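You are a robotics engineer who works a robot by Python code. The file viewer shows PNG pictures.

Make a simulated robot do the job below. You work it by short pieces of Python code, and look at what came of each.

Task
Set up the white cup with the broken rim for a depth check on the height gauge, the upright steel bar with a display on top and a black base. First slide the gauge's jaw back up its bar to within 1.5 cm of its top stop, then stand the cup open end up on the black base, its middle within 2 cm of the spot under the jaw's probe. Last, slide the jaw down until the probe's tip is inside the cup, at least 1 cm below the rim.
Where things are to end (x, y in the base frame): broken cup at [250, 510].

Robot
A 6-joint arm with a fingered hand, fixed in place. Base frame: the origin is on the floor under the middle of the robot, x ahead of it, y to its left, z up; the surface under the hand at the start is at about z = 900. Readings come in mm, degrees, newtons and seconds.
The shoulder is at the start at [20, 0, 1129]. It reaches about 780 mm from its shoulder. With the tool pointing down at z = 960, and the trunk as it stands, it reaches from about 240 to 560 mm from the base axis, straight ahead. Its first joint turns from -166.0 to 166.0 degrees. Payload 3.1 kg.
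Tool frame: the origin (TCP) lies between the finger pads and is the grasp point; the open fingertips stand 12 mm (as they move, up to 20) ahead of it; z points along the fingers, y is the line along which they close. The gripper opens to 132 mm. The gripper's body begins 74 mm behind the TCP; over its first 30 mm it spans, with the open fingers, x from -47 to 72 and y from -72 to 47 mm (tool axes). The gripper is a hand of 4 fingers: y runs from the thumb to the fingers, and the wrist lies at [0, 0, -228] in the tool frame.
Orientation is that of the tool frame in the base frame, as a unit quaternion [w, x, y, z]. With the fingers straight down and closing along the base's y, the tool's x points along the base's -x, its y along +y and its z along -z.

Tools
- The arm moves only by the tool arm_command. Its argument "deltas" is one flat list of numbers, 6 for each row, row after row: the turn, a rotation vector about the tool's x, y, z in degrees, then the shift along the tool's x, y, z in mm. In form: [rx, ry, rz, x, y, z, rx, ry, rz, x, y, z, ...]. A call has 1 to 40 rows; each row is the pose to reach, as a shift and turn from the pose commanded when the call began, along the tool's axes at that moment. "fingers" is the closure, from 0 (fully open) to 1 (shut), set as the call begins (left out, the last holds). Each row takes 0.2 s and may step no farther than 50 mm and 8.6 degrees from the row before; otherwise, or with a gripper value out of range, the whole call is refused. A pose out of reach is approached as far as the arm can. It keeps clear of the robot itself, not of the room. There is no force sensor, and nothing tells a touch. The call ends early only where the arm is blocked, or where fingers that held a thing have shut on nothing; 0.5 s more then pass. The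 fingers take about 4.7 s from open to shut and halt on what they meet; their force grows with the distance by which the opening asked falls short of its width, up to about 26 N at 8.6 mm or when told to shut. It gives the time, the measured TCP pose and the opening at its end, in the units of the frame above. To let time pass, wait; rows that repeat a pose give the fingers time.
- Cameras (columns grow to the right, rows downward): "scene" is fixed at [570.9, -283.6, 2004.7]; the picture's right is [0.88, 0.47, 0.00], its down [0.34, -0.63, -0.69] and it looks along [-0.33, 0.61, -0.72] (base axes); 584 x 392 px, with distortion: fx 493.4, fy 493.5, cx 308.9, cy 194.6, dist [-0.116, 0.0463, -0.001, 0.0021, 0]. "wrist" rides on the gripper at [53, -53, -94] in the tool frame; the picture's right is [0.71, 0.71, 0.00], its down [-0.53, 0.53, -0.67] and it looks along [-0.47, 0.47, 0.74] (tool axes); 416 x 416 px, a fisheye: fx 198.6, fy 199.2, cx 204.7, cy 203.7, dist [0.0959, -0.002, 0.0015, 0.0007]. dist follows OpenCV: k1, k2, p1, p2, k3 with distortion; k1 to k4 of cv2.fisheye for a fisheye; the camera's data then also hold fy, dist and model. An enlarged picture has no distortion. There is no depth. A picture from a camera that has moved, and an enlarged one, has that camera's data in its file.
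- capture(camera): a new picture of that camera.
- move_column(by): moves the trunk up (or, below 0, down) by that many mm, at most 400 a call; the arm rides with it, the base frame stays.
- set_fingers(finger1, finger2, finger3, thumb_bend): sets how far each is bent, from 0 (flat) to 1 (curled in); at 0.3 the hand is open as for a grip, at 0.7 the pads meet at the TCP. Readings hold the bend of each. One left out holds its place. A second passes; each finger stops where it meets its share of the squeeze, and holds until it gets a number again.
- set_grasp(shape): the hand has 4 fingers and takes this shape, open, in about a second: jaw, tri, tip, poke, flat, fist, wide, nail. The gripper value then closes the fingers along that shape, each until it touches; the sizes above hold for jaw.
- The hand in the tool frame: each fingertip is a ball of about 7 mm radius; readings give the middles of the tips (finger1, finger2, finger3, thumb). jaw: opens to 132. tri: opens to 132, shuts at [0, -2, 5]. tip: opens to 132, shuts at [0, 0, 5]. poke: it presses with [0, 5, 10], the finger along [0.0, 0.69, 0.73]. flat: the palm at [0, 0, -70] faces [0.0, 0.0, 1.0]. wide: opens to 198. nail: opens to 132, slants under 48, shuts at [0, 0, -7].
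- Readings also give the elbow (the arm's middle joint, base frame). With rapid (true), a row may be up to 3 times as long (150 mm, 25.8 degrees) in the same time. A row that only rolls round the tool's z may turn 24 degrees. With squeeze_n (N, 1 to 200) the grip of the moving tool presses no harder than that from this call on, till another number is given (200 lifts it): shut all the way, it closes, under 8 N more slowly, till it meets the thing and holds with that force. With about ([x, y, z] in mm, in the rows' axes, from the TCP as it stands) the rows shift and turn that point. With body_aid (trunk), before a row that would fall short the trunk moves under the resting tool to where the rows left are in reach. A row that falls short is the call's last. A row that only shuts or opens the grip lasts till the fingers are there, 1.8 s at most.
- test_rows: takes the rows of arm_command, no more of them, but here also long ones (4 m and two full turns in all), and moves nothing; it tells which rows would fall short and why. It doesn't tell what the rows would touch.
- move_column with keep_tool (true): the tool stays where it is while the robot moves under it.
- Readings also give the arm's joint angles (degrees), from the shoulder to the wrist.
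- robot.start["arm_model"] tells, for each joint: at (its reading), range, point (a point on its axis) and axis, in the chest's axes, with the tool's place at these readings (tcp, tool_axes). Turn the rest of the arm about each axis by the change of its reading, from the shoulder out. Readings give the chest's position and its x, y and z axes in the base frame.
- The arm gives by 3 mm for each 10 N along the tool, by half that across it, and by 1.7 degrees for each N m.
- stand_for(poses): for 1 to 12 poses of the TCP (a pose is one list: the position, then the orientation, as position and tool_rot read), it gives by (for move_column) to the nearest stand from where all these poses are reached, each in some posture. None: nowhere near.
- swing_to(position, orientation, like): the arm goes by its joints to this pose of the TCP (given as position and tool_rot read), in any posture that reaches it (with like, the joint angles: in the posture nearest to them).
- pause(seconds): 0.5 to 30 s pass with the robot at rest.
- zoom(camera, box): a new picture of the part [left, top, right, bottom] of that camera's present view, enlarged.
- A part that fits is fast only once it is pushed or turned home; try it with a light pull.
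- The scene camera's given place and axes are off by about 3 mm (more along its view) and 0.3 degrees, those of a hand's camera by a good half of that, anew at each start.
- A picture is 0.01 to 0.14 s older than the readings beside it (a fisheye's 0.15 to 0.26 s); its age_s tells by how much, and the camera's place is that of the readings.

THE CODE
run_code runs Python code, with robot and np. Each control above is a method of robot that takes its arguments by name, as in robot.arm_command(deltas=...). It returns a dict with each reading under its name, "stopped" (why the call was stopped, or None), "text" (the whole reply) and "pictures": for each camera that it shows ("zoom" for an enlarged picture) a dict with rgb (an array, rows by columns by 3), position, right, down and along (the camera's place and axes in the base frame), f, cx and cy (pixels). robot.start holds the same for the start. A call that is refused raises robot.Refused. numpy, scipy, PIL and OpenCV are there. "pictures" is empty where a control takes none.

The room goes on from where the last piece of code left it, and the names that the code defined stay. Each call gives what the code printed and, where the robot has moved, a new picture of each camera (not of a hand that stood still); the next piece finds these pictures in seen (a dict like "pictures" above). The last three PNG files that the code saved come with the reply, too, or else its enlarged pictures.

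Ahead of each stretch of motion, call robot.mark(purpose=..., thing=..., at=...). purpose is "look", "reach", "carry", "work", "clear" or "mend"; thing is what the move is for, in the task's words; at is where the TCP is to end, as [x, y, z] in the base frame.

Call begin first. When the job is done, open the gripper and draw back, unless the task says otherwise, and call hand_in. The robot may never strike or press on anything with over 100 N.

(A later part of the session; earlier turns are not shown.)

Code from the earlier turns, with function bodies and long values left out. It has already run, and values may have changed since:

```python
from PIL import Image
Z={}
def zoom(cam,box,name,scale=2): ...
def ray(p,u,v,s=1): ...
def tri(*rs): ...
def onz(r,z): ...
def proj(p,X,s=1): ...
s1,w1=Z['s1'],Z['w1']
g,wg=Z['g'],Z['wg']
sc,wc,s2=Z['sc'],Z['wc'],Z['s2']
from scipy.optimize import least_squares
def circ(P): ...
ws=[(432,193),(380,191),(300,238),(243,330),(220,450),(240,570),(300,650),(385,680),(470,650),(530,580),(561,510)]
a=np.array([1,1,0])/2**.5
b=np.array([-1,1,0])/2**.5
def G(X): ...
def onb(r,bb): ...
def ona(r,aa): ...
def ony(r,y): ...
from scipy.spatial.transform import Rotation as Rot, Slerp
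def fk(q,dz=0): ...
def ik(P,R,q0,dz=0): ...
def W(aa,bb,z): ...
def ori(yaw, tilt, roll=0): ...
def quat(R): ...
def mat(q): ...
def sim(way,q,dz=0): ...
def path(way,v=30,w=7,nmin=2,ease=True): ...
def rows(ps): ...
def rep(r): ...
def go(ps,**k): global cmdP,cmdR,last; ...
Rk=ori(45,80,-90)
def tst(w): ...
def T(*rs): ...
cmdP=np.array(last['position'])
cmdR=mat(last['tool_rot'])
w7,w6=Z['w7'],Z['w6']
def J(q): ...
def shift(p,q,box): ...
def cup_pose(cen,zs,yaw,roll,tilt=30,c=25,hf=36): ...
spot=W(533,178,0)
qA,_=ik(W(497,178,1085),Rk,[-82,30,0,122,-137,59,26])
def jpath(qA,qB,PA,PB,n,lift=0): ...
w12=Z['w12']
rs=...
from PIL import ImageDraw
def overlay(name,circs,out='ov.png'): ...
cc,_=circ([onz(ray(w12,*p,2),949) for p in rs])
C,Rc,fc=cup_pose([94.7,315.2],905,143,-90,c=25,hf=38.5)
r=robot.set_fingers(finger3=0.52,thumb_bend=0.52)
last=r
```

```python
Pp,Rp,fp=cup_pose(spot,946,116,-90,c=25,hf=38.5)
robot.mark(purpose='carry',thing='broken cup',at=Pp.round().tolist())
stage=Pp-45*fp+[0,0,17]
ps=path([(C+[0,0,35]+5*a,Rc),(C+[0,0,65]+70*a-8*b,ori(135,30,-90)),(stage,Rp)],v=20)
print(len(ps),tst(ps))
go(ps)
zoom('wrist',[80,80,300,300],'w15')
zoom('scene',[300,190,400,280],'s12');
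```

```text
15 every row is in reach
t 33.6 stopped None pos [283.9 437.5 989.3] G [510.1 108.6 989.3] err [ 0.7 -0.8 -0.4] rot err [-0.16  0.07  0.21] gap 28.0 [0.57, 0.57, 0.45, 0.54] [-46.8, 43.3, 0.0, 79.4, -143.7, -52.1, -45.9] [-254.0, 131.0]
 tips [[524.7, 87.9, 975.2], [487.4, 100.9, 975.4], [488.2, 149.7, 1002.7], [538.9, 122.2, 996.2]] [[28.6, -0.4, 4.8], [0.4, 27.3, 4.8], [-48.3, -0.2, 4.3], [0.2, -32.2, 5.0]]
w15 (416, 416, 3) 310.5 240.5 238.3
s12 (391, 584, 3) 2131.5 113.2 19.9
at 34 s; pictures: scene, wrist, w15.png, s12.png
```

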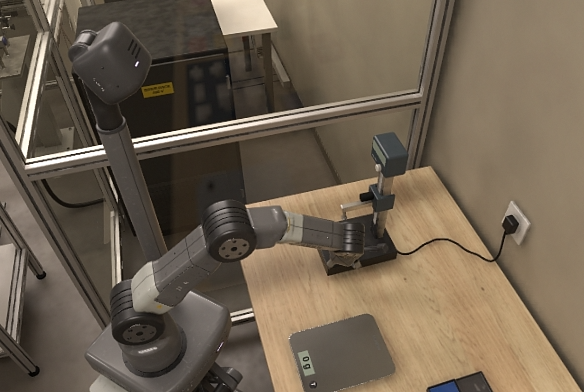

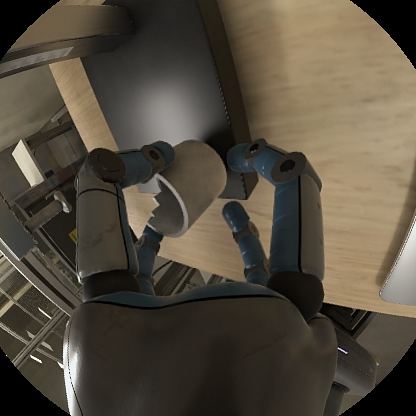

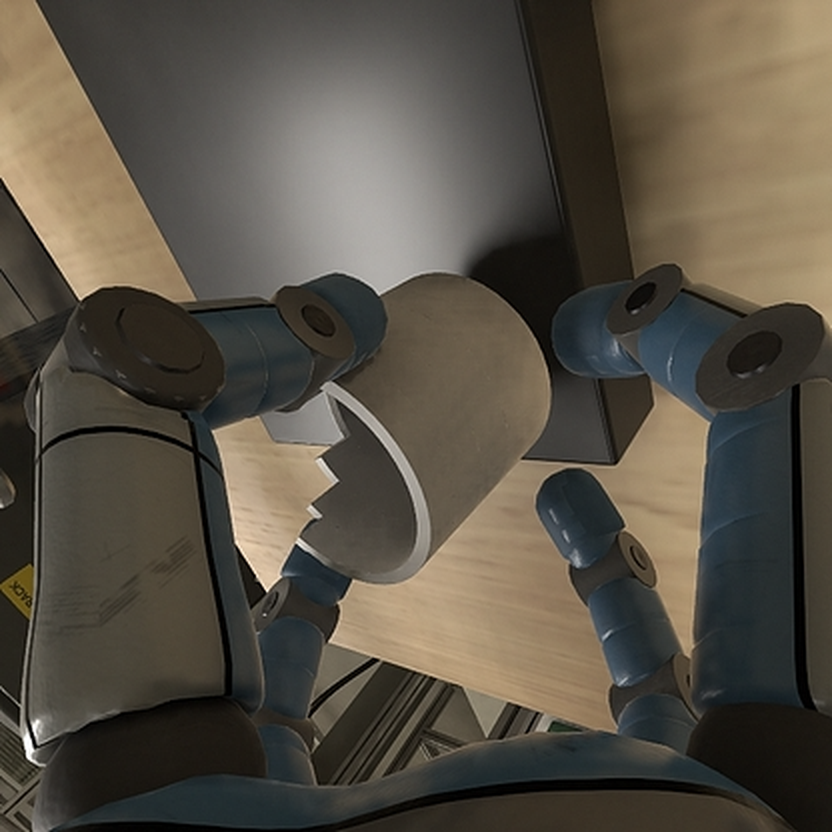

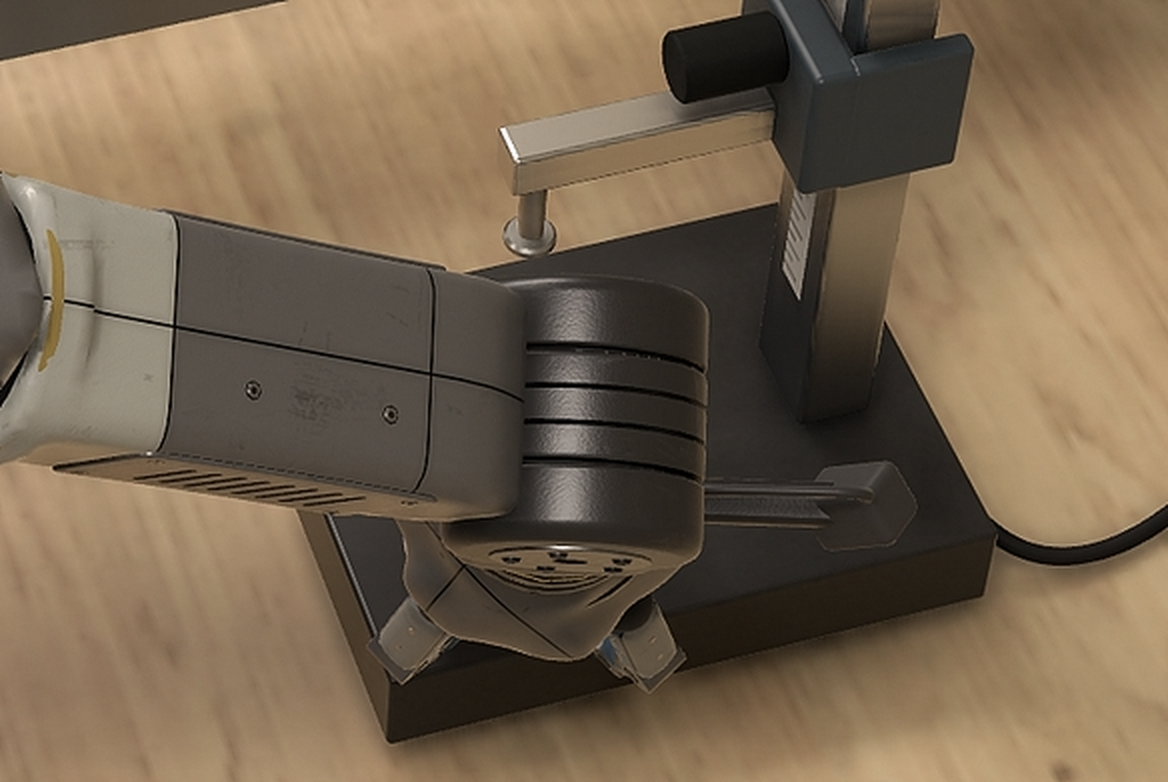

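```python
w15=Z['w15']
def fitcup(p,rim,bot,x0,rad=25.2,H=47.2):
    def res(x):
        ax=np.array([x[3],x[4],1]);ax/=np.linalg.norm(ax);out=[]
        for pts_,c in ((rim,x[:3]+H*ax),(bot,x[:3])):
            for q in pts_:
                o,d=ray(p,*q,2);X=o+d*((c-o)@ax)/(d@ax);out.append(np.linalg.norm(X-c)-rad)
        return out
    s=least_squares(res,list(x0)+[0,0]);return s.x,np.abs(s.fun).max()
x,e=fitcup(w15,[(330,382),(365,405),(398,443),(420,485),(431,530),(423,565),(400,582),(370,582),(335,568),(297,541)],[(425,274),(455,274),(490,289),(522,319),(544,358),(552,395),(545,423)],W(513,136,962))
print(G(x[:3]),'tilt a,b',np.degrees([x[3:5]@a[:2],x[3:5]@b[:2]]).round(1),e)
x2,e=fitcup(Z['w13'],[(189,362),(196,336),(215,321),(245,319),(285,333),(330,367),(370,414),(396,463),(404,505),(394,536),(365,550),(330,543),(291,522)],[(400,225),(430,226),(470,243),(505,277),(526,320),(529,360)],[95,315,905])
print(G(x2[:3]),np.degrees([x2[3:5]@a[:2],x2[3:5]@b[:2]]).round(1),e)
print('base corner',T(ray(w15,614,463,2),ray(wg,122,52)),T(ray(w15,273,441,2),ray(wg,263,52)),'bottom',T(ray(w15,654,404,2),ray(wg,123,40)))
zoom('wrist',[10,160,110,260],'w16');
```

```text
[509.9 132.4 962.3] tilt a,b [3.2 0.2] 0.6025318859314055
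[291.2 156.7 905.7] [-0.4  0.4] 0.5868368277038911
base corner (array([470.8, 105.6, 940.7]), [1.5, 1.5]) (array([470.7, 253.1, 941.4]), [1.0, 1.0]) bottom (array([470.2, 105.2, 908. ]), [1.5, 1.5])
w16 (416, 416, 3) 511.5 673.7 185.3
at 34 s; pictures: w16.png
```

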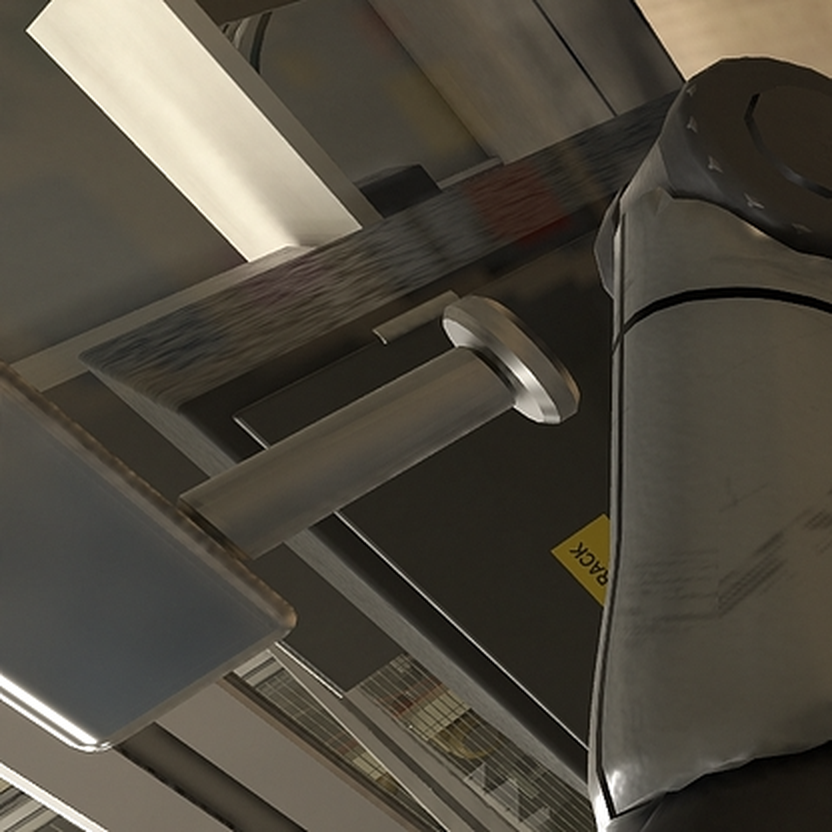

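```python
w16=Z['w16']
print('disc',G(onb(ray(w16,511,359,2),178)),'stem top',G(onb(ray(w16,214,528,2),178)))
print('disc tri',T(ray(w16,503,366,2),ray(Z['s12'],530,235,2)))
o,d=ray(w1,378,135,2);print('disc w1',T(ray(w16,503,366,2),(o+[0,0,39.7],d)))
o,d=ray(w6,368,368,2);print('disc w6',T(ray(w16,503,366,2),(o+[0,0,39.7],d)))
for z in (938,941,944,947): print(z,G(onz(ray(w15,616,464,2),z)),G(onz(ray(w15,273,441,2),z)),G(onz(ray(w15,524,0,2),z)),G(onz(ray(w15,38,0,2),z)))
for z in (903,906,909): print(z,G(onz(ray(w15,654,404,2),z)),G(onz(ray(w15,591,0,2),z)))
```

```text
disc [ 535.3  178.  1043.2] stem top [ 535.1  178.  1070. ]
disc tri (array([ 533.6,  178. , 1043.3]), [1.7, 1.7])
disc w1 (array([ 534.1,  178.6, 1043.6]), [0.9, 0.9])
disc w6 (array([ 534.6,  180.8, 1044. ]), [0.4, 0.4])
938 [469.1 107.9 938. ] [468.6 260.  938. ] [576.3 107.3 938. ] [620.9 258.4 938. ]
941 [471.3 106.4 941. ] [470.8 255.  941. ] [576.1 105.9 941. ] [619.7 253.6 941. ]
944 [473.5 104.9 944. ] [473.1 250.  944. ] [575.8 104.3 944. ] [618.4 248.6 944. ]
947 [475.7 103.4 947. ] [475.2 245.1 947. ] [575.6 102.8 947. ] [617.2 243.6 947. ]
903 [467.9 108.7 903. ] [574.1 108.7 903. ]
906 [469.7 107.5 906. ] [573.9 107.5 906. ]
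909 [471.4 106.3 909. ] [573.7 106.2 909. ]
at 34 s; pictures: none, as the robot has not moved
```

```python
cb=x[:3]+(cmdP-np.array(last['position']))*0.5
Q=Rot.from_rotvec(-b*np.radians(3.2)).as_matrix()
tgt=W(535,179.7,941.3)
Pf=tgt+Q@(cmdP-cb);Rf=Q@cmdR
robot.mark(purpose='carry',thing='broken cup',at=Pf.round().tolist())
ps=path([(Pf+[0,0,9],Rf)],v=16)+[(Pf+[0,0,z],Rf) for z in (5,2,0)]
go(ps)
w17=zoom('wrist',[80,80,300,300],'w17')
zoom('wrist',[20,170,140,290],'w18');
```

```text
t 35.7 stopped None pos [267.  487.9 970. ] G [533.8 156.2 970. ] err [ 0.5 -0.1  1.5] rot err [0.11 0.09 0.27] gap 28.1 [0.57, 0.57, 0.45, 0.54] [-52.4, 48.8, 0.0, 74.0, -142.2, -46.4, -43.6] [-254.0, 131.0]
 tips [[549.2, 135.6, 956.7], [511.9, 148.6, 954.8], [511.1, 197.3, 982.3], [562.1, 169.7, 978.6]] [[28.6, -0.4, 4.8], [0.4, 27.3, 4.8], [-48.3, -0.2, 4.3], [0.2, -32.2, 5.0]]
w17 (416, 416, 3) 310.5 240.5 238.3
w18 (416, 416, 3) 452.5 567.6 124.5
at 36 s; pictures: scene, wrist, w17.png, w18.png
```

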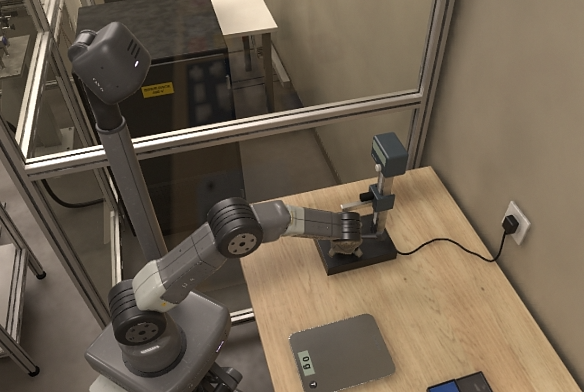

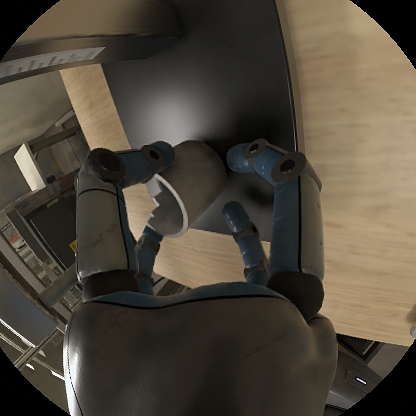

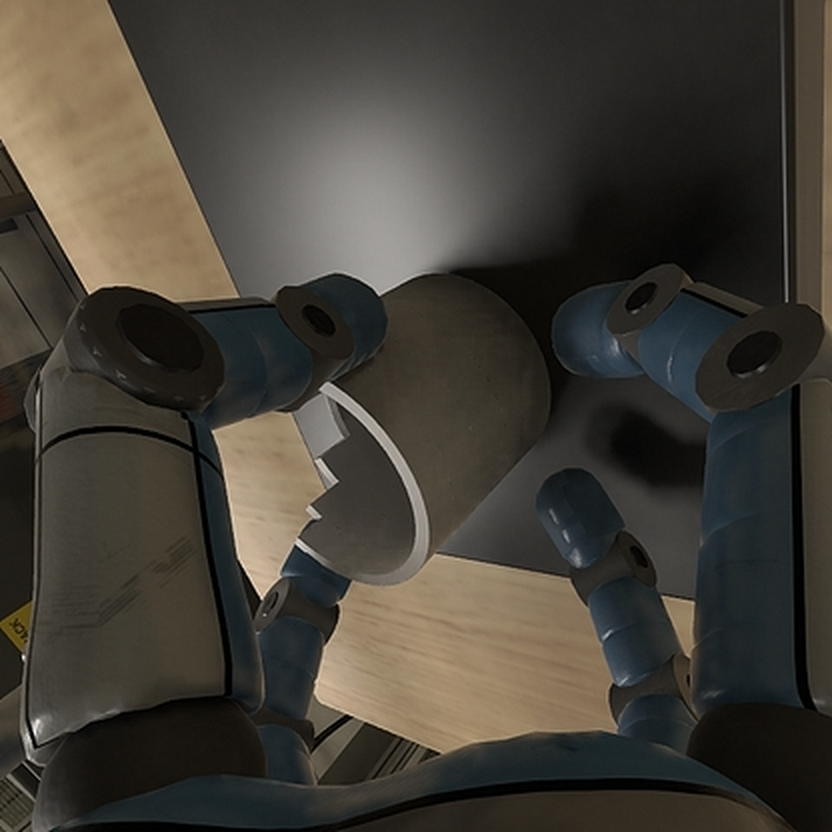

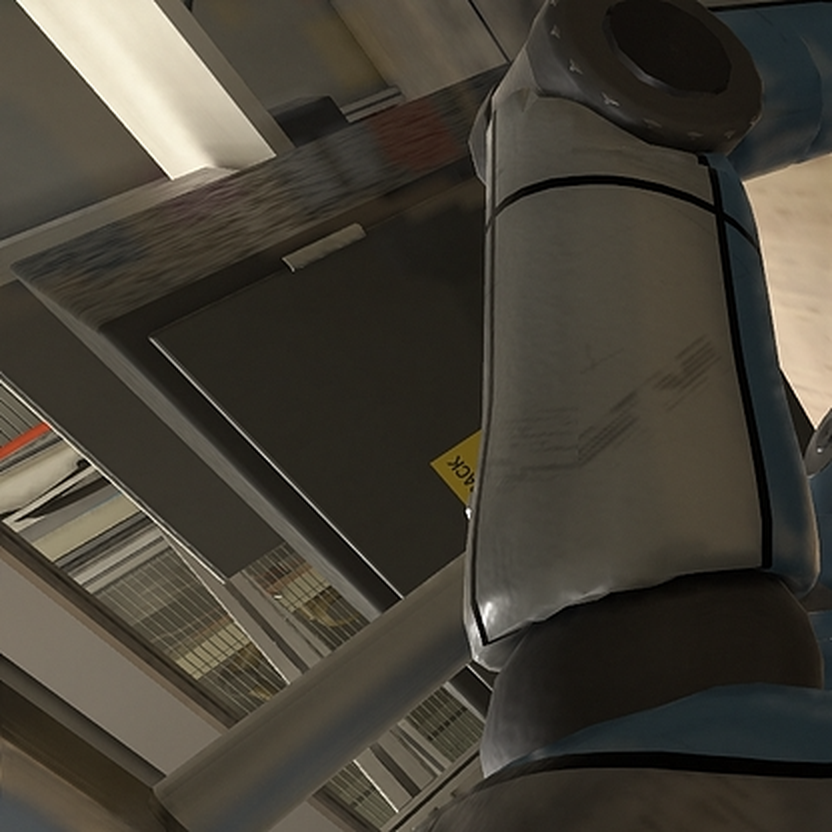

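```python
back=Pf-50*fp+[0,0,32]-5*a
robot.mark(purpose='clear',thing='broken cup',at=back.round().tolist())
r=robot.set_fingers(finger3=0.35,thumb_bend=0.43);rep(r);last=r
assert r['bend'][2]<0.39 and r['bend'][3]<0.47
go(path([(Pf-25*fp+[0,0,12],Rf),(back,Rf)],v=20))
zoom('wrist',[60,60,280,280],'w19');
```

```text
t 36.9 stopped None pos [268.8 487.7 969.3] G [534.9 154.8 969.3] err [ 1.6 -1.6  0.8] rot err [-0.15  0.14  0.21] gap 43.8 [0.57, 0.57, 0.38, 0.44] [-52.4, 48.9, 0.0, 74.0, -142.3, -46.4, -43.5] [-254.0, 131.0]
 tips [[550.3, 134.1, 956.0], [513.0, 147.1, 954.2], [506.2, 205.7, 985.1], [579.1, 175.0, 985.7]] [[28.6, -0.4, 4.8], [0.4, 27.3, 4.8], [-60.4, 0.1, 4.7], [-0.1, -51.1, 4.6]]
t 38.5 stopped None pos [ 287.1  438.5 1001.7] G [ 513.1  107.1 1001.7] err [ 1.1 -2.   1.2] rot err [-0.15  0.14  0.21] gap 43.8 [0.57, 0.57, 0.35, 0.44] [-46.8, 40.6, 0.0, 82.2, -142.0, -49.4, -48.4] [-254.0, 131.0]
 tips [[528.4, 86.4, 988.4], [491.1, 99.4, 986.6], [482.8, 160.6, 1018.4], [557.3, 127.3, 1018.1]] [[28.6, -0.4, 4.8], [0.4, 27.3, 4.8], [-63.6, 0.1, 4.8], [-0.1, -51.1, 4.6]]
w19 (416, 416, 3) 289.9 284.6 282.3
at 38 s; pictures: scene, wrist, w19.png
```

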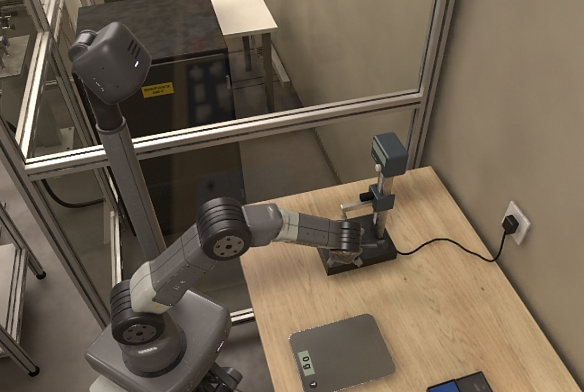

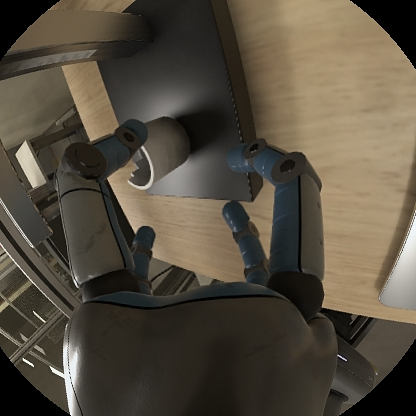

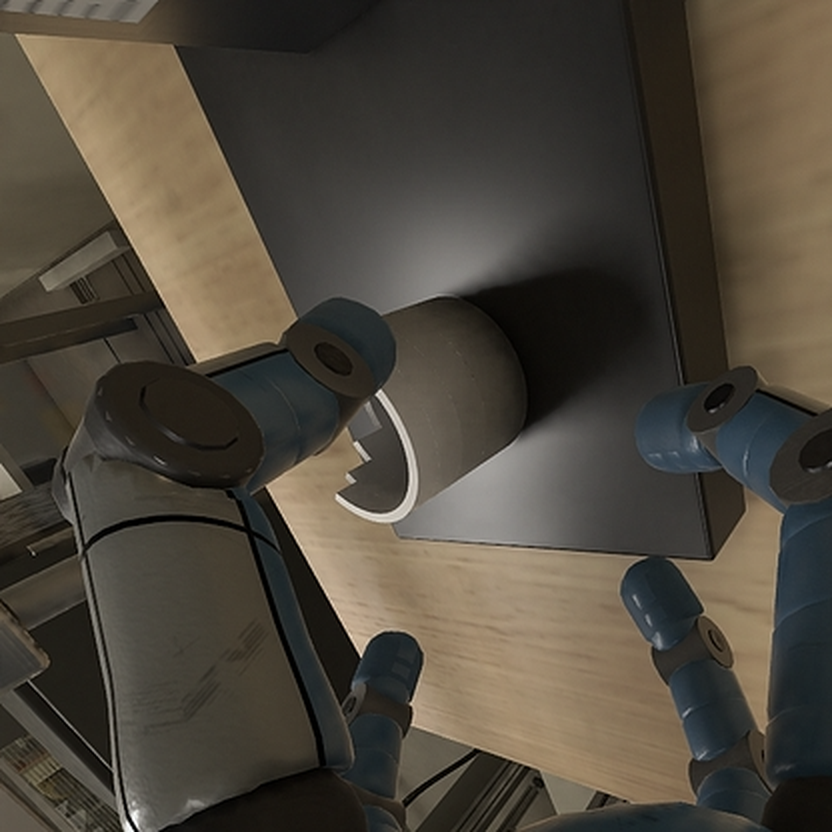

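```python
x,e=fitcup(Z['w19'],[(382,391),(402,420),(415,455),(418,485),(411,510),(392,523),(368,520),(348,508),(336,496)],[(440,296),(462,297),(490,315),(513,348),(526,385),(525,420)],W(535,180,942))
print(G(x[:3]),x[:3].round(1),np.degrees(x[3:5]).round(1),e)
def handpts(P,R,rr):
    out=[]
    for u,r_ in zip(np.array([[1,0,0],[0,1,0],[-1,0,0],[0,-1,0]]),rr):
        ch=[(35,-73),(35+0.42*(r_-7)+4,-37),(r_+9,-11),(r_,5)]
        for (r0,z0),(r1,z1) in zip(ch[:-1],ch[1:]):
            for t in (0,.33,.66,1): out.append((u*(r0+(r1-r0)*t)+[0,0,z0+(z1-z0)*t],11))
    for z in (-80,-100,-120,-150,-180,-210,-240):
        for t in np.arange(12)*np.pi/6: out.append((np.array([36*np.cos(t),36*np.sin(t),z]),10))
    out.append((np.array([57,-57,-103]),22))
    return [(P+R@p,r_) for p,r_ in out]
boxes={'arm':((523,171,1070),(607,186,1089)),'probe':((525,170,1040),(543,188,1075)),'knob':((573,167,1093),(607,189,1118)),'slider':((606,151,1066),(656,206,1119)),'bar':((621,160,940),(648,197,1200)),'head':((597,136,1198),(666,221,1265)),'base':((468,104,900),(666,254,943)),'cup':((510,155,940),(561,206,990))}
def clear(P,R,rr):
    best=(1e9,None)
    for X,r_ in handpts(P,R,rr):
        g_=G(X)
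        for k,(lo,hi) in boxes.items():
            d=np.linalg.norm(np.maximum(0,np.maximum(np.array(lo)-g_,g_-np.array(hi))))-r_
            if d<best[0]: best=(round(float(d),1),k)
    return best
q0,_=ik(cmdP,cmdR,last['joint angles']);preK=W(535,178,1115);q1,_=ik(preK,Rk,qA);print(q0.round(),q1.round())
def jcurve(qA,qB,ctrl,n):
    out=[];wt=np.ones(n);wt[0]=wt[-1]=.4;wt[1]=wt[-2]=.75
    for t in np.cumsum(wt)/wt.sum():
        q=qA+(qB-qA)*t;Pt=(1-t)**3*ctrl[0]+3*t*(1-t)**2*ctrl[1]+3*t*t*(1-t)*ctrl[2]+t**3*ctrl[3]
        def f(x):
            qq=q.copy();qq[[0,1,3]]=x;return fk(qq)[0]-Pt
        q[[0,1,3]]=least_squares(f,q[[0,1,3]]).x;out.append(fk(q))
    return out
ps=jcurve(q0,q1,[cmdP,W(460,95,1055),W(460,170,1135),preK],18)
rr0=np.array([28,28,64,51.])
for i,(P,R) in enumerate(ps): print(G(P),clear(P,R,np.maximum(30,rr0-2.8*i)),round(np.degrees(Rot.from_matrix((ps[i-1][1] if i else cmdR).T@R).magnitude()),1))
print(tst(ps+[(W(581,178,1107),Rk),(W(581,178,1035),Rk)]))
```

```text
[535.3 173.9 947.9] [255.5 501.5 947.9] [-0.9  0.8] 0.6242403669592065
[ -47.   41.    0.   82. -142.  -49.  -48.] [ -78.   30.    0.  114. -136.   51.   20.]
[ 508.3  108.2 1004.5] (31.0, 'cup') 2.5
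[ 501.8  107.4 1012.4] (37.1, 'cup') 4.5
[ 494.2  107.8 1023.1] (37.5, 'probe') 5.8
[ 487.9  109.8 1034. ] (38.4, 'probe') 5.5
[ 482.8  113.1 1045. ] (38.9, 'probe') 5.4
[ 479.   117.5 1055.8] (37.0, 'arm') 5.3
[ 476.6  122.8 1066.3] (35.9, 'arm') 5.2
[ 475.5  128.8 1076.3] (34.5, 'arm') 5.1
[ 475.9  135.3 1085.7] (32.7, 'arm') 5.1
[ 477.7  142.  1094.2] (32.0, 'arm') 5.1
[ 480.9  148.7 1101.7] (32.1, 'arm') 5.1
[ 485.6  155.3 1108. ] (32.4, 'arm') 5.2
[ 491.9  161.4 1112.9] (29.1, 'arm') 5.2
[ 499.8  167.  1116.3] (19.1, 'arm') 5.3
[ 509.2  171.7 1118. ] (8.3, 'arm') 5.4
[ 520.2  175.4 1117.8] (0.8, 'arm') 5.6
[ 529.6  177.3 1116.3] (2.1, 'arm') 4.3
[ 535.  178. 1115.] (2.9, 'arm') 2.4
every row is in reach
at 38 s; pictures: scene, wrist
```

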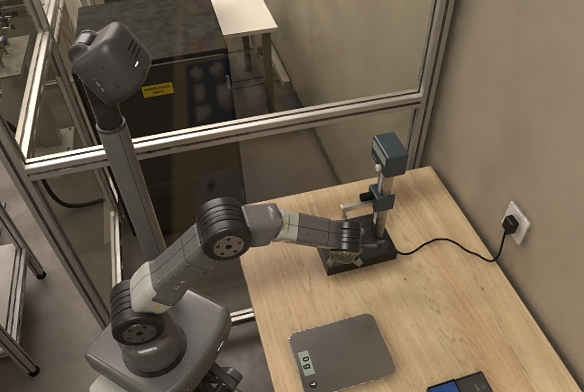

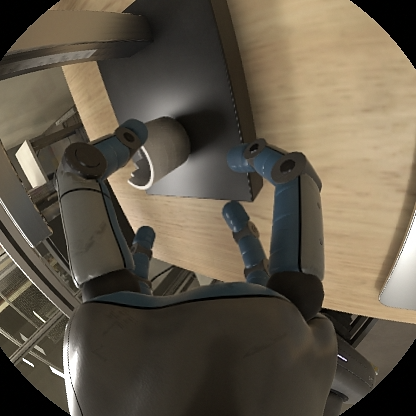

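```python
preK=W(522,178.3,1126);q1,_=ik(preK,Rk,qA)
K=W(580.5,178.3,1106.5)
ps=jcurve(q0,q1,[cmdP,W(470,97,1060),W(470,172,1140),preK],16)+[(W(534,178.3,1121),Rk),(W(550,178.3,1114.5),Rk),(W(565,178.3,1109.5),Rk),(W(576,178.3,1107.2),Rk),(K,Rk)]
print([clear(P,R,np.maximum(30,rr0-2.8*i)) for i,(P,R) in enumerate(ps)]);t_=tst(ps);print(t_)
assert t_.startswith('every')
robot.mark(purpose='reach',thing="gauge's jaw",at=K.round().tolist())
go(ps,fingers=0.63,squeeze_n=20)
zoom('scene',[315,175,405,255],'s13')
zoom('wrist',[130,100,290,260],'w20')
zoom('wrist',[290,160,416,320],'w21');
```

```text
[(32.0, 'cup'), (35.0, 'probe'), (34.1, 'probe'), (33.8, 'probe'), (31.5, 'arm'), (30.1, 'arm'), (28.5, 'arm'), (28.6, 'arm'), (31.2, 'arm'), (35.2, 'arm'), (32.4, 'arm'), (25.5, 'arm'), (18.3, 'arm'), (12.3, 'arm'), (9.6, 'arm'), (9.3, 'arm'), (5.9, 'arm'), (3.0, 'arm'), (2.1, 'knob'), (1.5, 'knob'), (1.9, 'knob')]
every row is in reach
t 43.1 stopped None pos [ 283.5  535.9 1106.1] G [ 579.4  178.5 1106.1] err [-1.1  0.2 -0.4] rot err [-0.34  0.07  0.05] gap 48.8 [0.55, 0.55, 0.55, 0.55] [-74.3, 35.9, 0.0, 103.5, -138.2, 46.1, 18.9] [-254.0, 131.0]
 tips [[581.0, 156.3, 1084.2], [580.0, 200.9, 1082.8], [588.2, 200.9, 1126.8], [588.0, 156.6, 1126.5]] [[30.7, -0.5, 5.5], [0.2, 32.0, 4.8], [-31.4, 0.2, 5.0], [0.3, -30.8, 4.8]]
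s13 (391, 584, 3) 2402.7 41.9 95.6
w20 (416, 416, 3) 462.2 192.8 273.2
w21 (416, 416, 3) 338.5 -152.4 104.6
at 43 s; pictures: scene, wrist, s13.png, w20.png, w21.png
```

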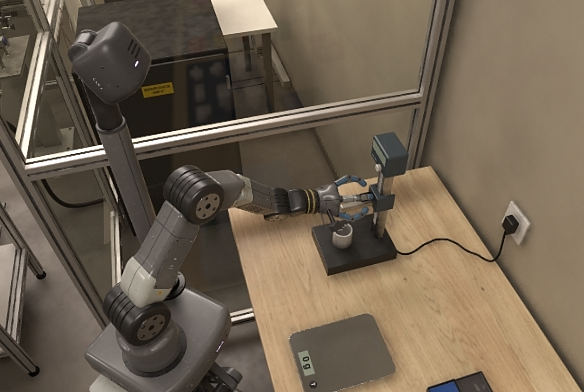

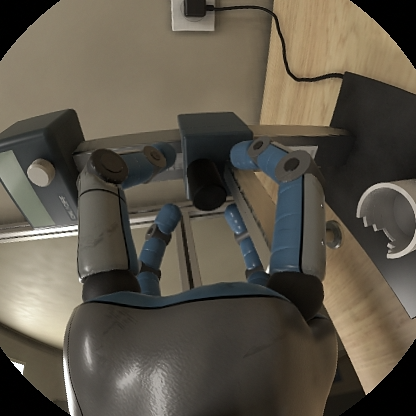

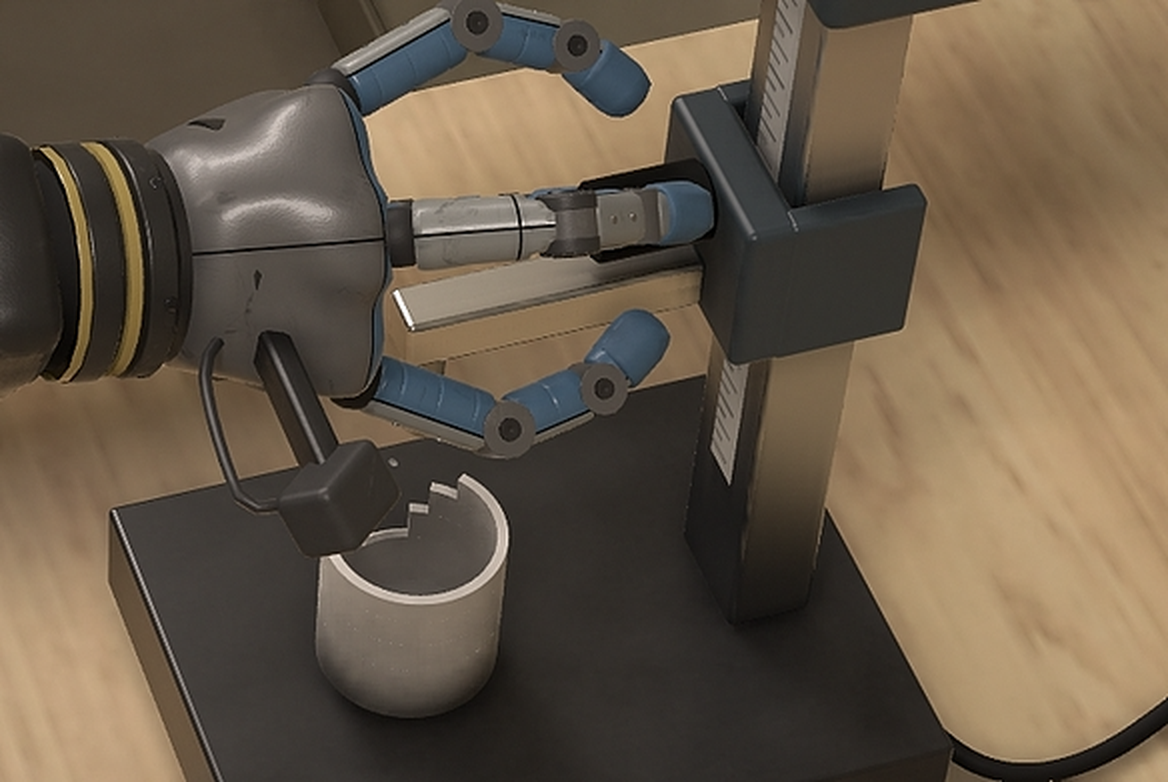

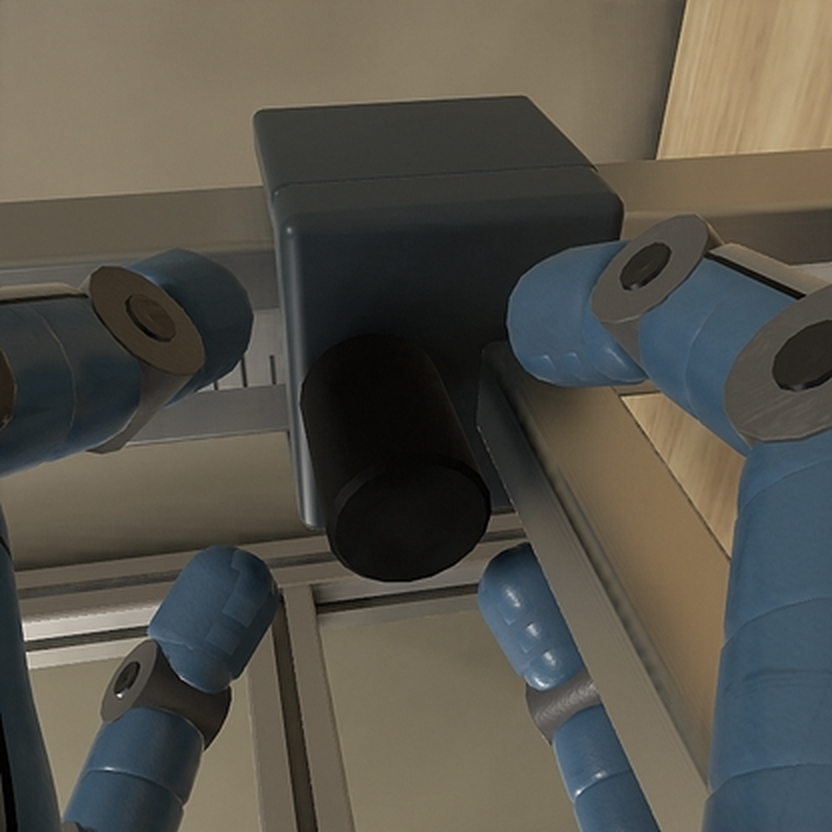

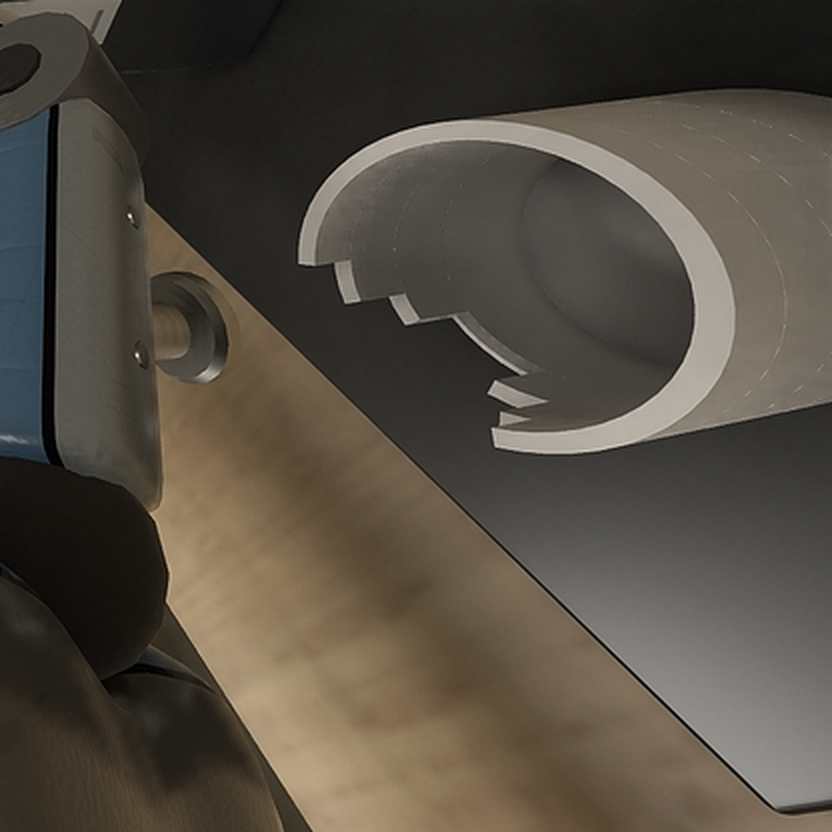

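```python
w21,s13=Z['w21'],Z['s13']
rw=[(298,264),(305,212),(335,168),(385,135),(465,119),(550,127),(630,162),(700,222),(735,310),(720,380),(675,425),(620,448),(560,455),(495,448)]
rs_=[(328,557),(345,583),(375,599),(415,605),(460,596),(495,571),(509,535),(498,499),(464,473)]
for z in (987,989,991,993,995):
    c1,_=circ([onz(ray(w21,*p,2),z) for p in rw]);c2,_=circ([onz(ray(s13,*p,2),z) for p in rs_])
    print(z,G(np.r_[c1[:2],0])[:2],c1[2],G(np.r_[c2[:2],0])[:2],c2[2])
print('disc mid',G(onb(ray(w21,189,327,2),178.5)))
print('scene: disc top',G(onb(ray(Z['s12'],530,235,2),178)),'arm underside',G(onb(ray(Z['s12'],515,195,2),171)))
```

```text
987 [538.  184.3] 26.6 [533.2 182.3] 26.1
989 [537.3 183.1] 26.2 [532.5 180.7] 26.1
991 [536.5 181.9] 25.9 [531.9 179.2] 26.0
993 [535.8 180.7] 25.5 [531.2 177.7] 26.0
995 [535.1 179.5] 25.1 [530.5 176.1] 25.9
disc mid [ 534.4  178.5 1043.6]
scene: disc top [ 532.4  178.  1041.9] arm underside [ 523.7  171.  1070.2]
at 43 s; pictures: none, as the robot has not moved
```

```python
go([(cmdP,cmdR)],fingers=1.0,squeeze_n=20)
robot.mark(purpose='work',thing="gauge's jaw",at=(K-[0,0,69]).round().tolist())
go(path([(K-[0,0,69],Rk)],v=10))
s14=zoom('scene',[315,185,405,265],'s14')
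zoom('wrist',[230,140,400,310],'w22');
```

```text
t 44.9 stopped None pos [ 285.3  537.1 1107.2] G [ 581.5  178.  1107.2] err [ 1.  -0.3  0.7] rot err [-0.15  0.07  0.06] gap 14.9 [0.66, 0.63, 0.66, 0.67] [-74.2, 35.9, 0.0, 103.4, -138.3, 46.2, 18.9] [-254.0, 131.0]
 tips [[584.3, 167.1, 1096.6], [583.4, 190.7, 1093.7], [588.5, 189.2, 1115.6], [586.7, 171.1, 1113.3]] [[14.8, -0.7, 4.6], [0.2, 18.1, 4.2], [-14.6, 1.1, 5.4], [0.0, -9.8, 4.0]]
t 47.2 stopped None pos [ 285.4  536.4 1038.3] G [ 581.1  177.5 1038.3] err [ 0.6 -0.8  0.8] rot err [-0.22  0.2   0.2 ] gap 15.5 [0.66, 0.63, 0.66, 0.66] [-74.2, 46.5, 0.0, 102.5, -143.4, 53.6, 26.8] [-254.0, 131.0]
 tips [[584.3, 167.7, 1027.4], [583.1, 191.7, 1024.0], [587.4, 186.5, 1046.0], [586.3, 170.6, 1044.4]] [[14.1, 0.2, 5.1], [-0.4, 19.7, 4.6], [-12.5, 0.2, 4.9], [0.0, -9.8, 4.0]]
s14 (391, 584, 3) 2400.0 42.3 46.6
w22 (416, 416, 3) 321.3 -41.5 153.4
at 47 s; pictures: scene, wrist, s14.png, w22.png
```

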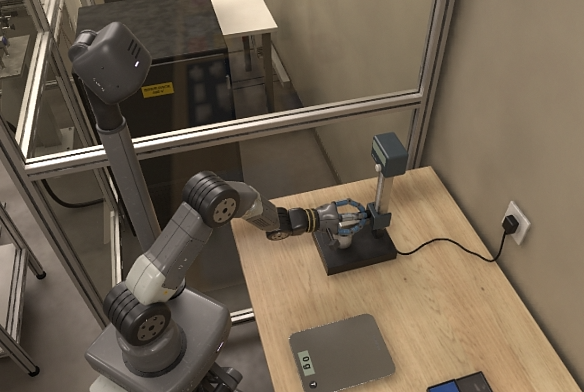

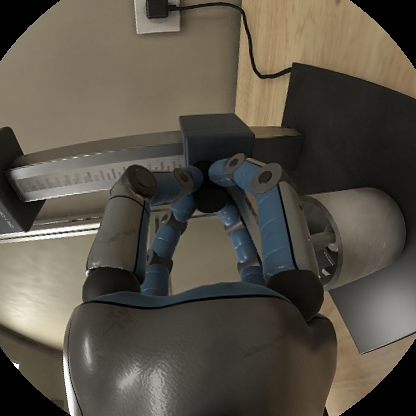

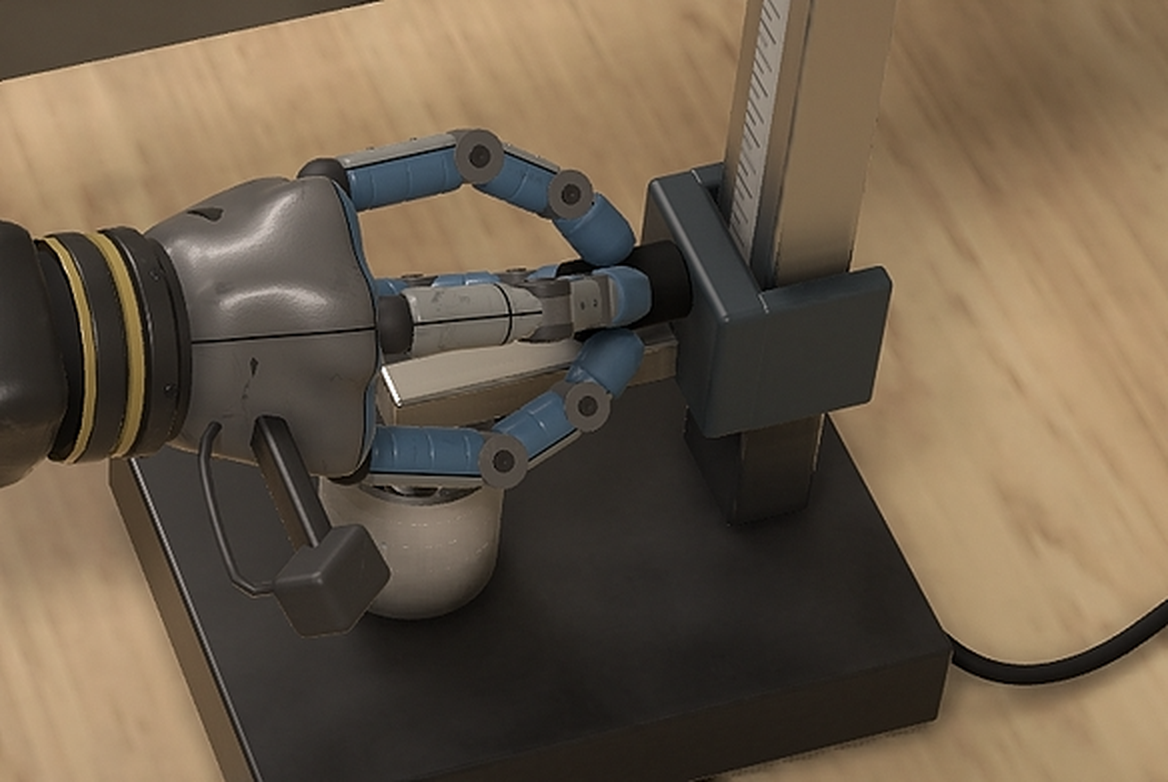

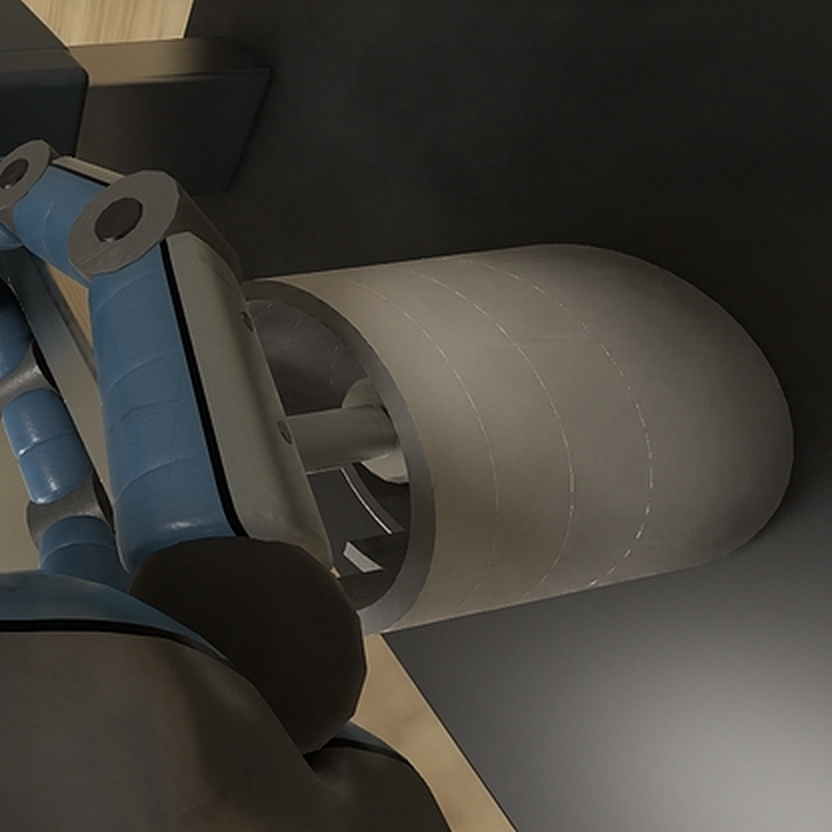

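```python
w22=Z['w22']
print('jaw travel',G(onb(ray(s13,411,329,2),171)),G(onb(ray(s14,399,404,2),171)))
x,e=fitcup(w22,[(262,280),(300,286),(345,318),(385,368),(415,425),(433,490),(434,550),(420,600),(395,626)],[(560,243),(630,253),(700,288),(755,342),(785,395),(794,450),(782,505),(750,542)],W(535,180,944))
print('cup bottom',G(x[:3]),'rim z',x[2]+47.2,np.degrees(x[3:5]).round(1),e)
print('disc top',G(onb(ray(w22,379,430,2),179)))
```

```text
jaw travel [ 523.5  171.  1084.7] [ 523.5  171.  1015.3]
cup bottom [535.8 179.8 943.7] rim z 990.9464656614483 [-0.5  1.3] 0.22583954942564688
disc top [535.5 179.  976. ]
at 47 s; pictures: none, as the robot has not moved
```

```python
E=W(440,178,1110)
robot.mark(purpose='clear',thing="gauge's jaw",at=E.round().tolist())
go([(cmdP,cmdR)],fingers=0.69)
assert last['finger_gap']>34
ps=path([(W(555,178.3,1043),Rk),(W(505,178.3,1065),Rk),(E,Rk)],v=20);print(tst(ps))
go(ps,fingers=0.0)
s15=zoom('scene',[315,185,405,265],'s15')
g3=zoom('scene',[300,120,440,285],'g3')
zoom('wrist',[150,100,330,280],'w23');
```

```text
t 48.5 stopped None pos [ 284.   536.4 1037.4] G [ 580.1  178.5 1037.4] err [-0.4  0.2 -0.1] rot err [-0.28  0.13  0.12] gap 41.0 [0.57, 0.57, 0.58, 0.58] [-74.3, 46.4, 0.0, 102.5, -143.3, 53.6, 26.8] [-254.0, 131.0]
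 tips [[581.5, 158.6, 1017.4], [581.3, 197.0, 1017.9], [588.2, 197.3, 1056.2], [588.9, 159.1, 1056.8]] [[27.8, -0.2, 4.9], [0.3, 26.5, 4.7], [-27.4, -0.8, 4.6], [-0.8, -28.3, 5.2]]
every row is in reach
t 51.5 stopped None pos [ 186.7  436.4 1110.7] G [ 440.6  176.6 1110.7] err [ 0.6 -1.4  0.7] rot err [-0.27  0.07 -0.01] gap 131.2 [0.3, 0.3, 0.3, 0.3] [-88.4, 19.3, 0.0, 133.5, -129.4, 61.1, 24.0] [-254.0, 131.0]
 tips [[437.3, 125.2, 1058.6], [437.1, 226.6, 1059.8], [454.3, 227.9, 1159.5], [454.5, 125.3, 1160.3]] [[73.0, 0.5, 6.0], [0.3, 71.3, 5.6], [-72.0, 0.4, 4.8], [0.2, -72.5, 4.9]]
s15 (391, 584, 3) 2400.0 42.3 46.6
g3 (391, 584, 3) 1158.9 146.9 176.6
w23 (416, 416, 3) 391.3 119.2 243.0
at 52 s; pictures: scene, wrist, s15.png, g3.png, w23.png
```

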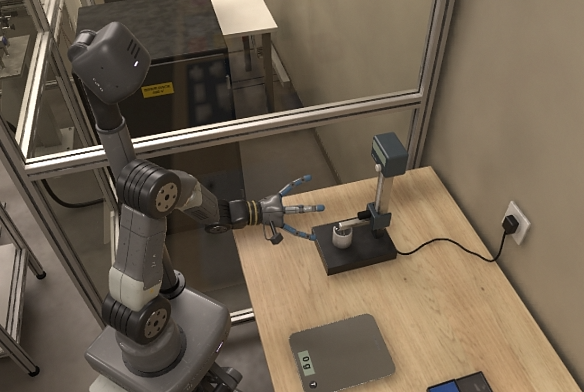

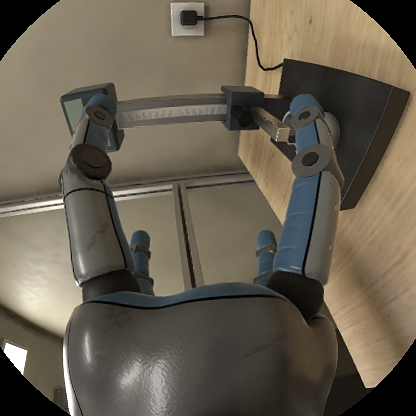

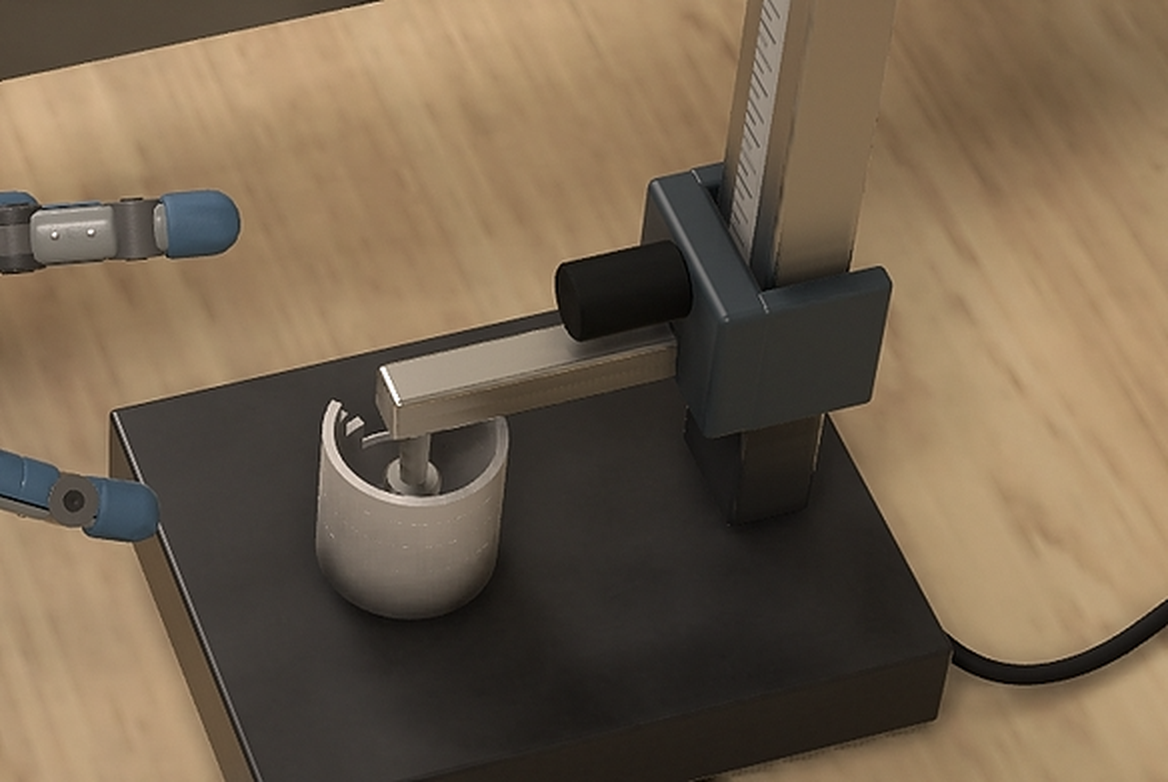

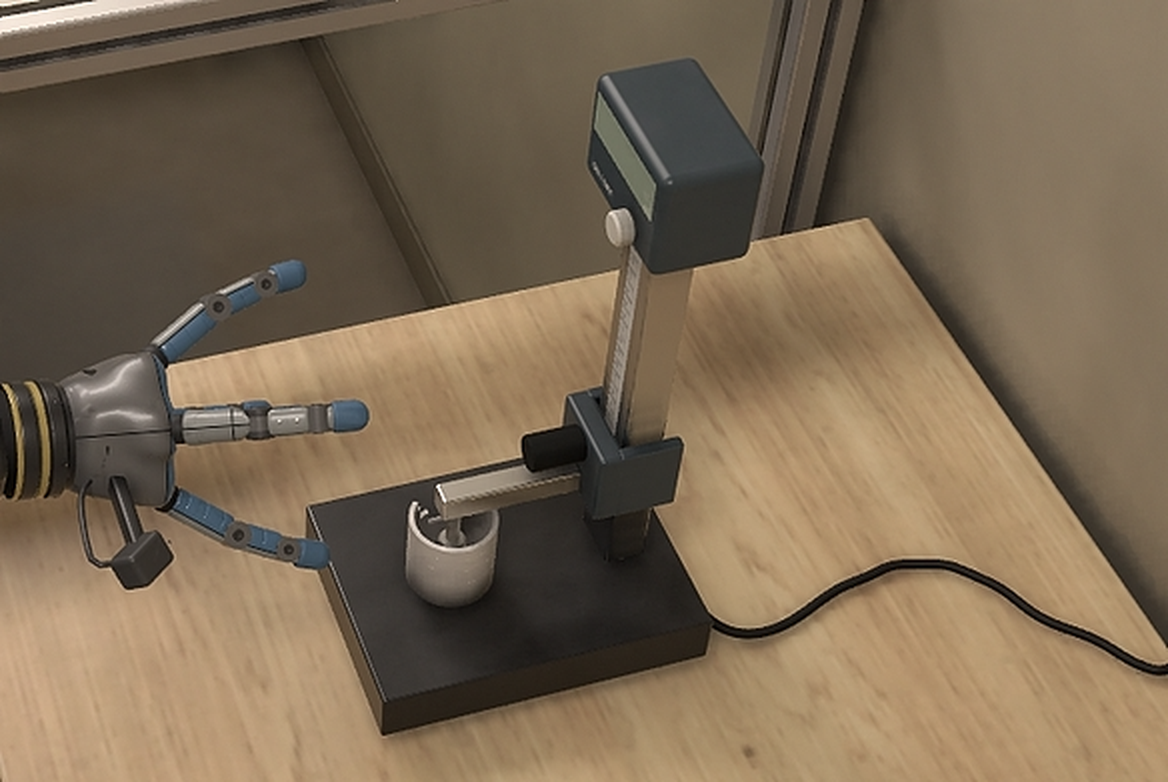

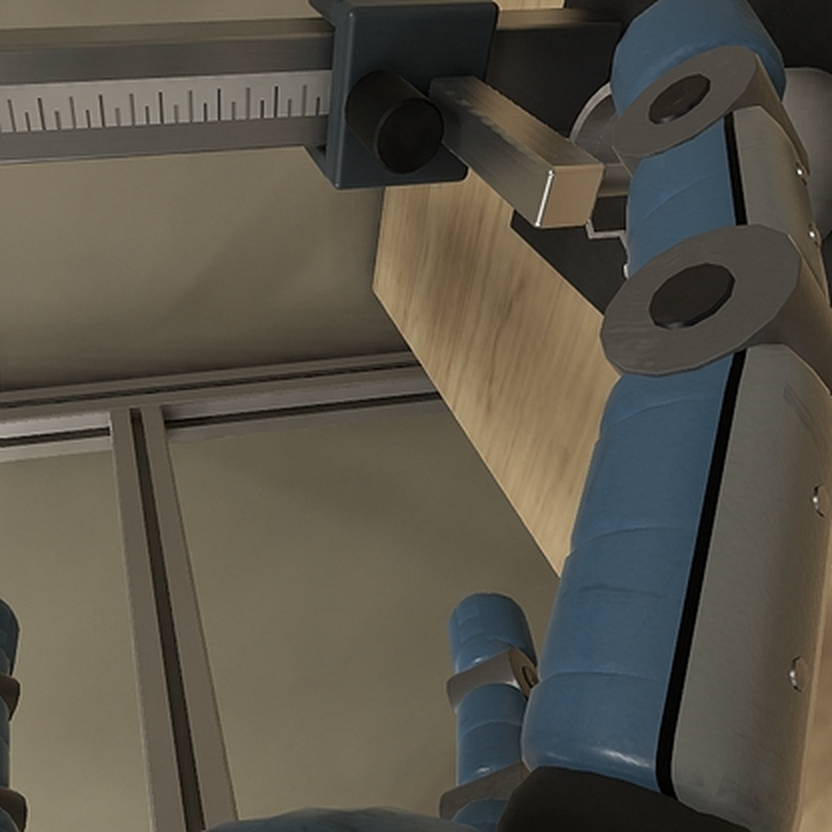

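Request:
hand_in()

```text
Handed in.
```

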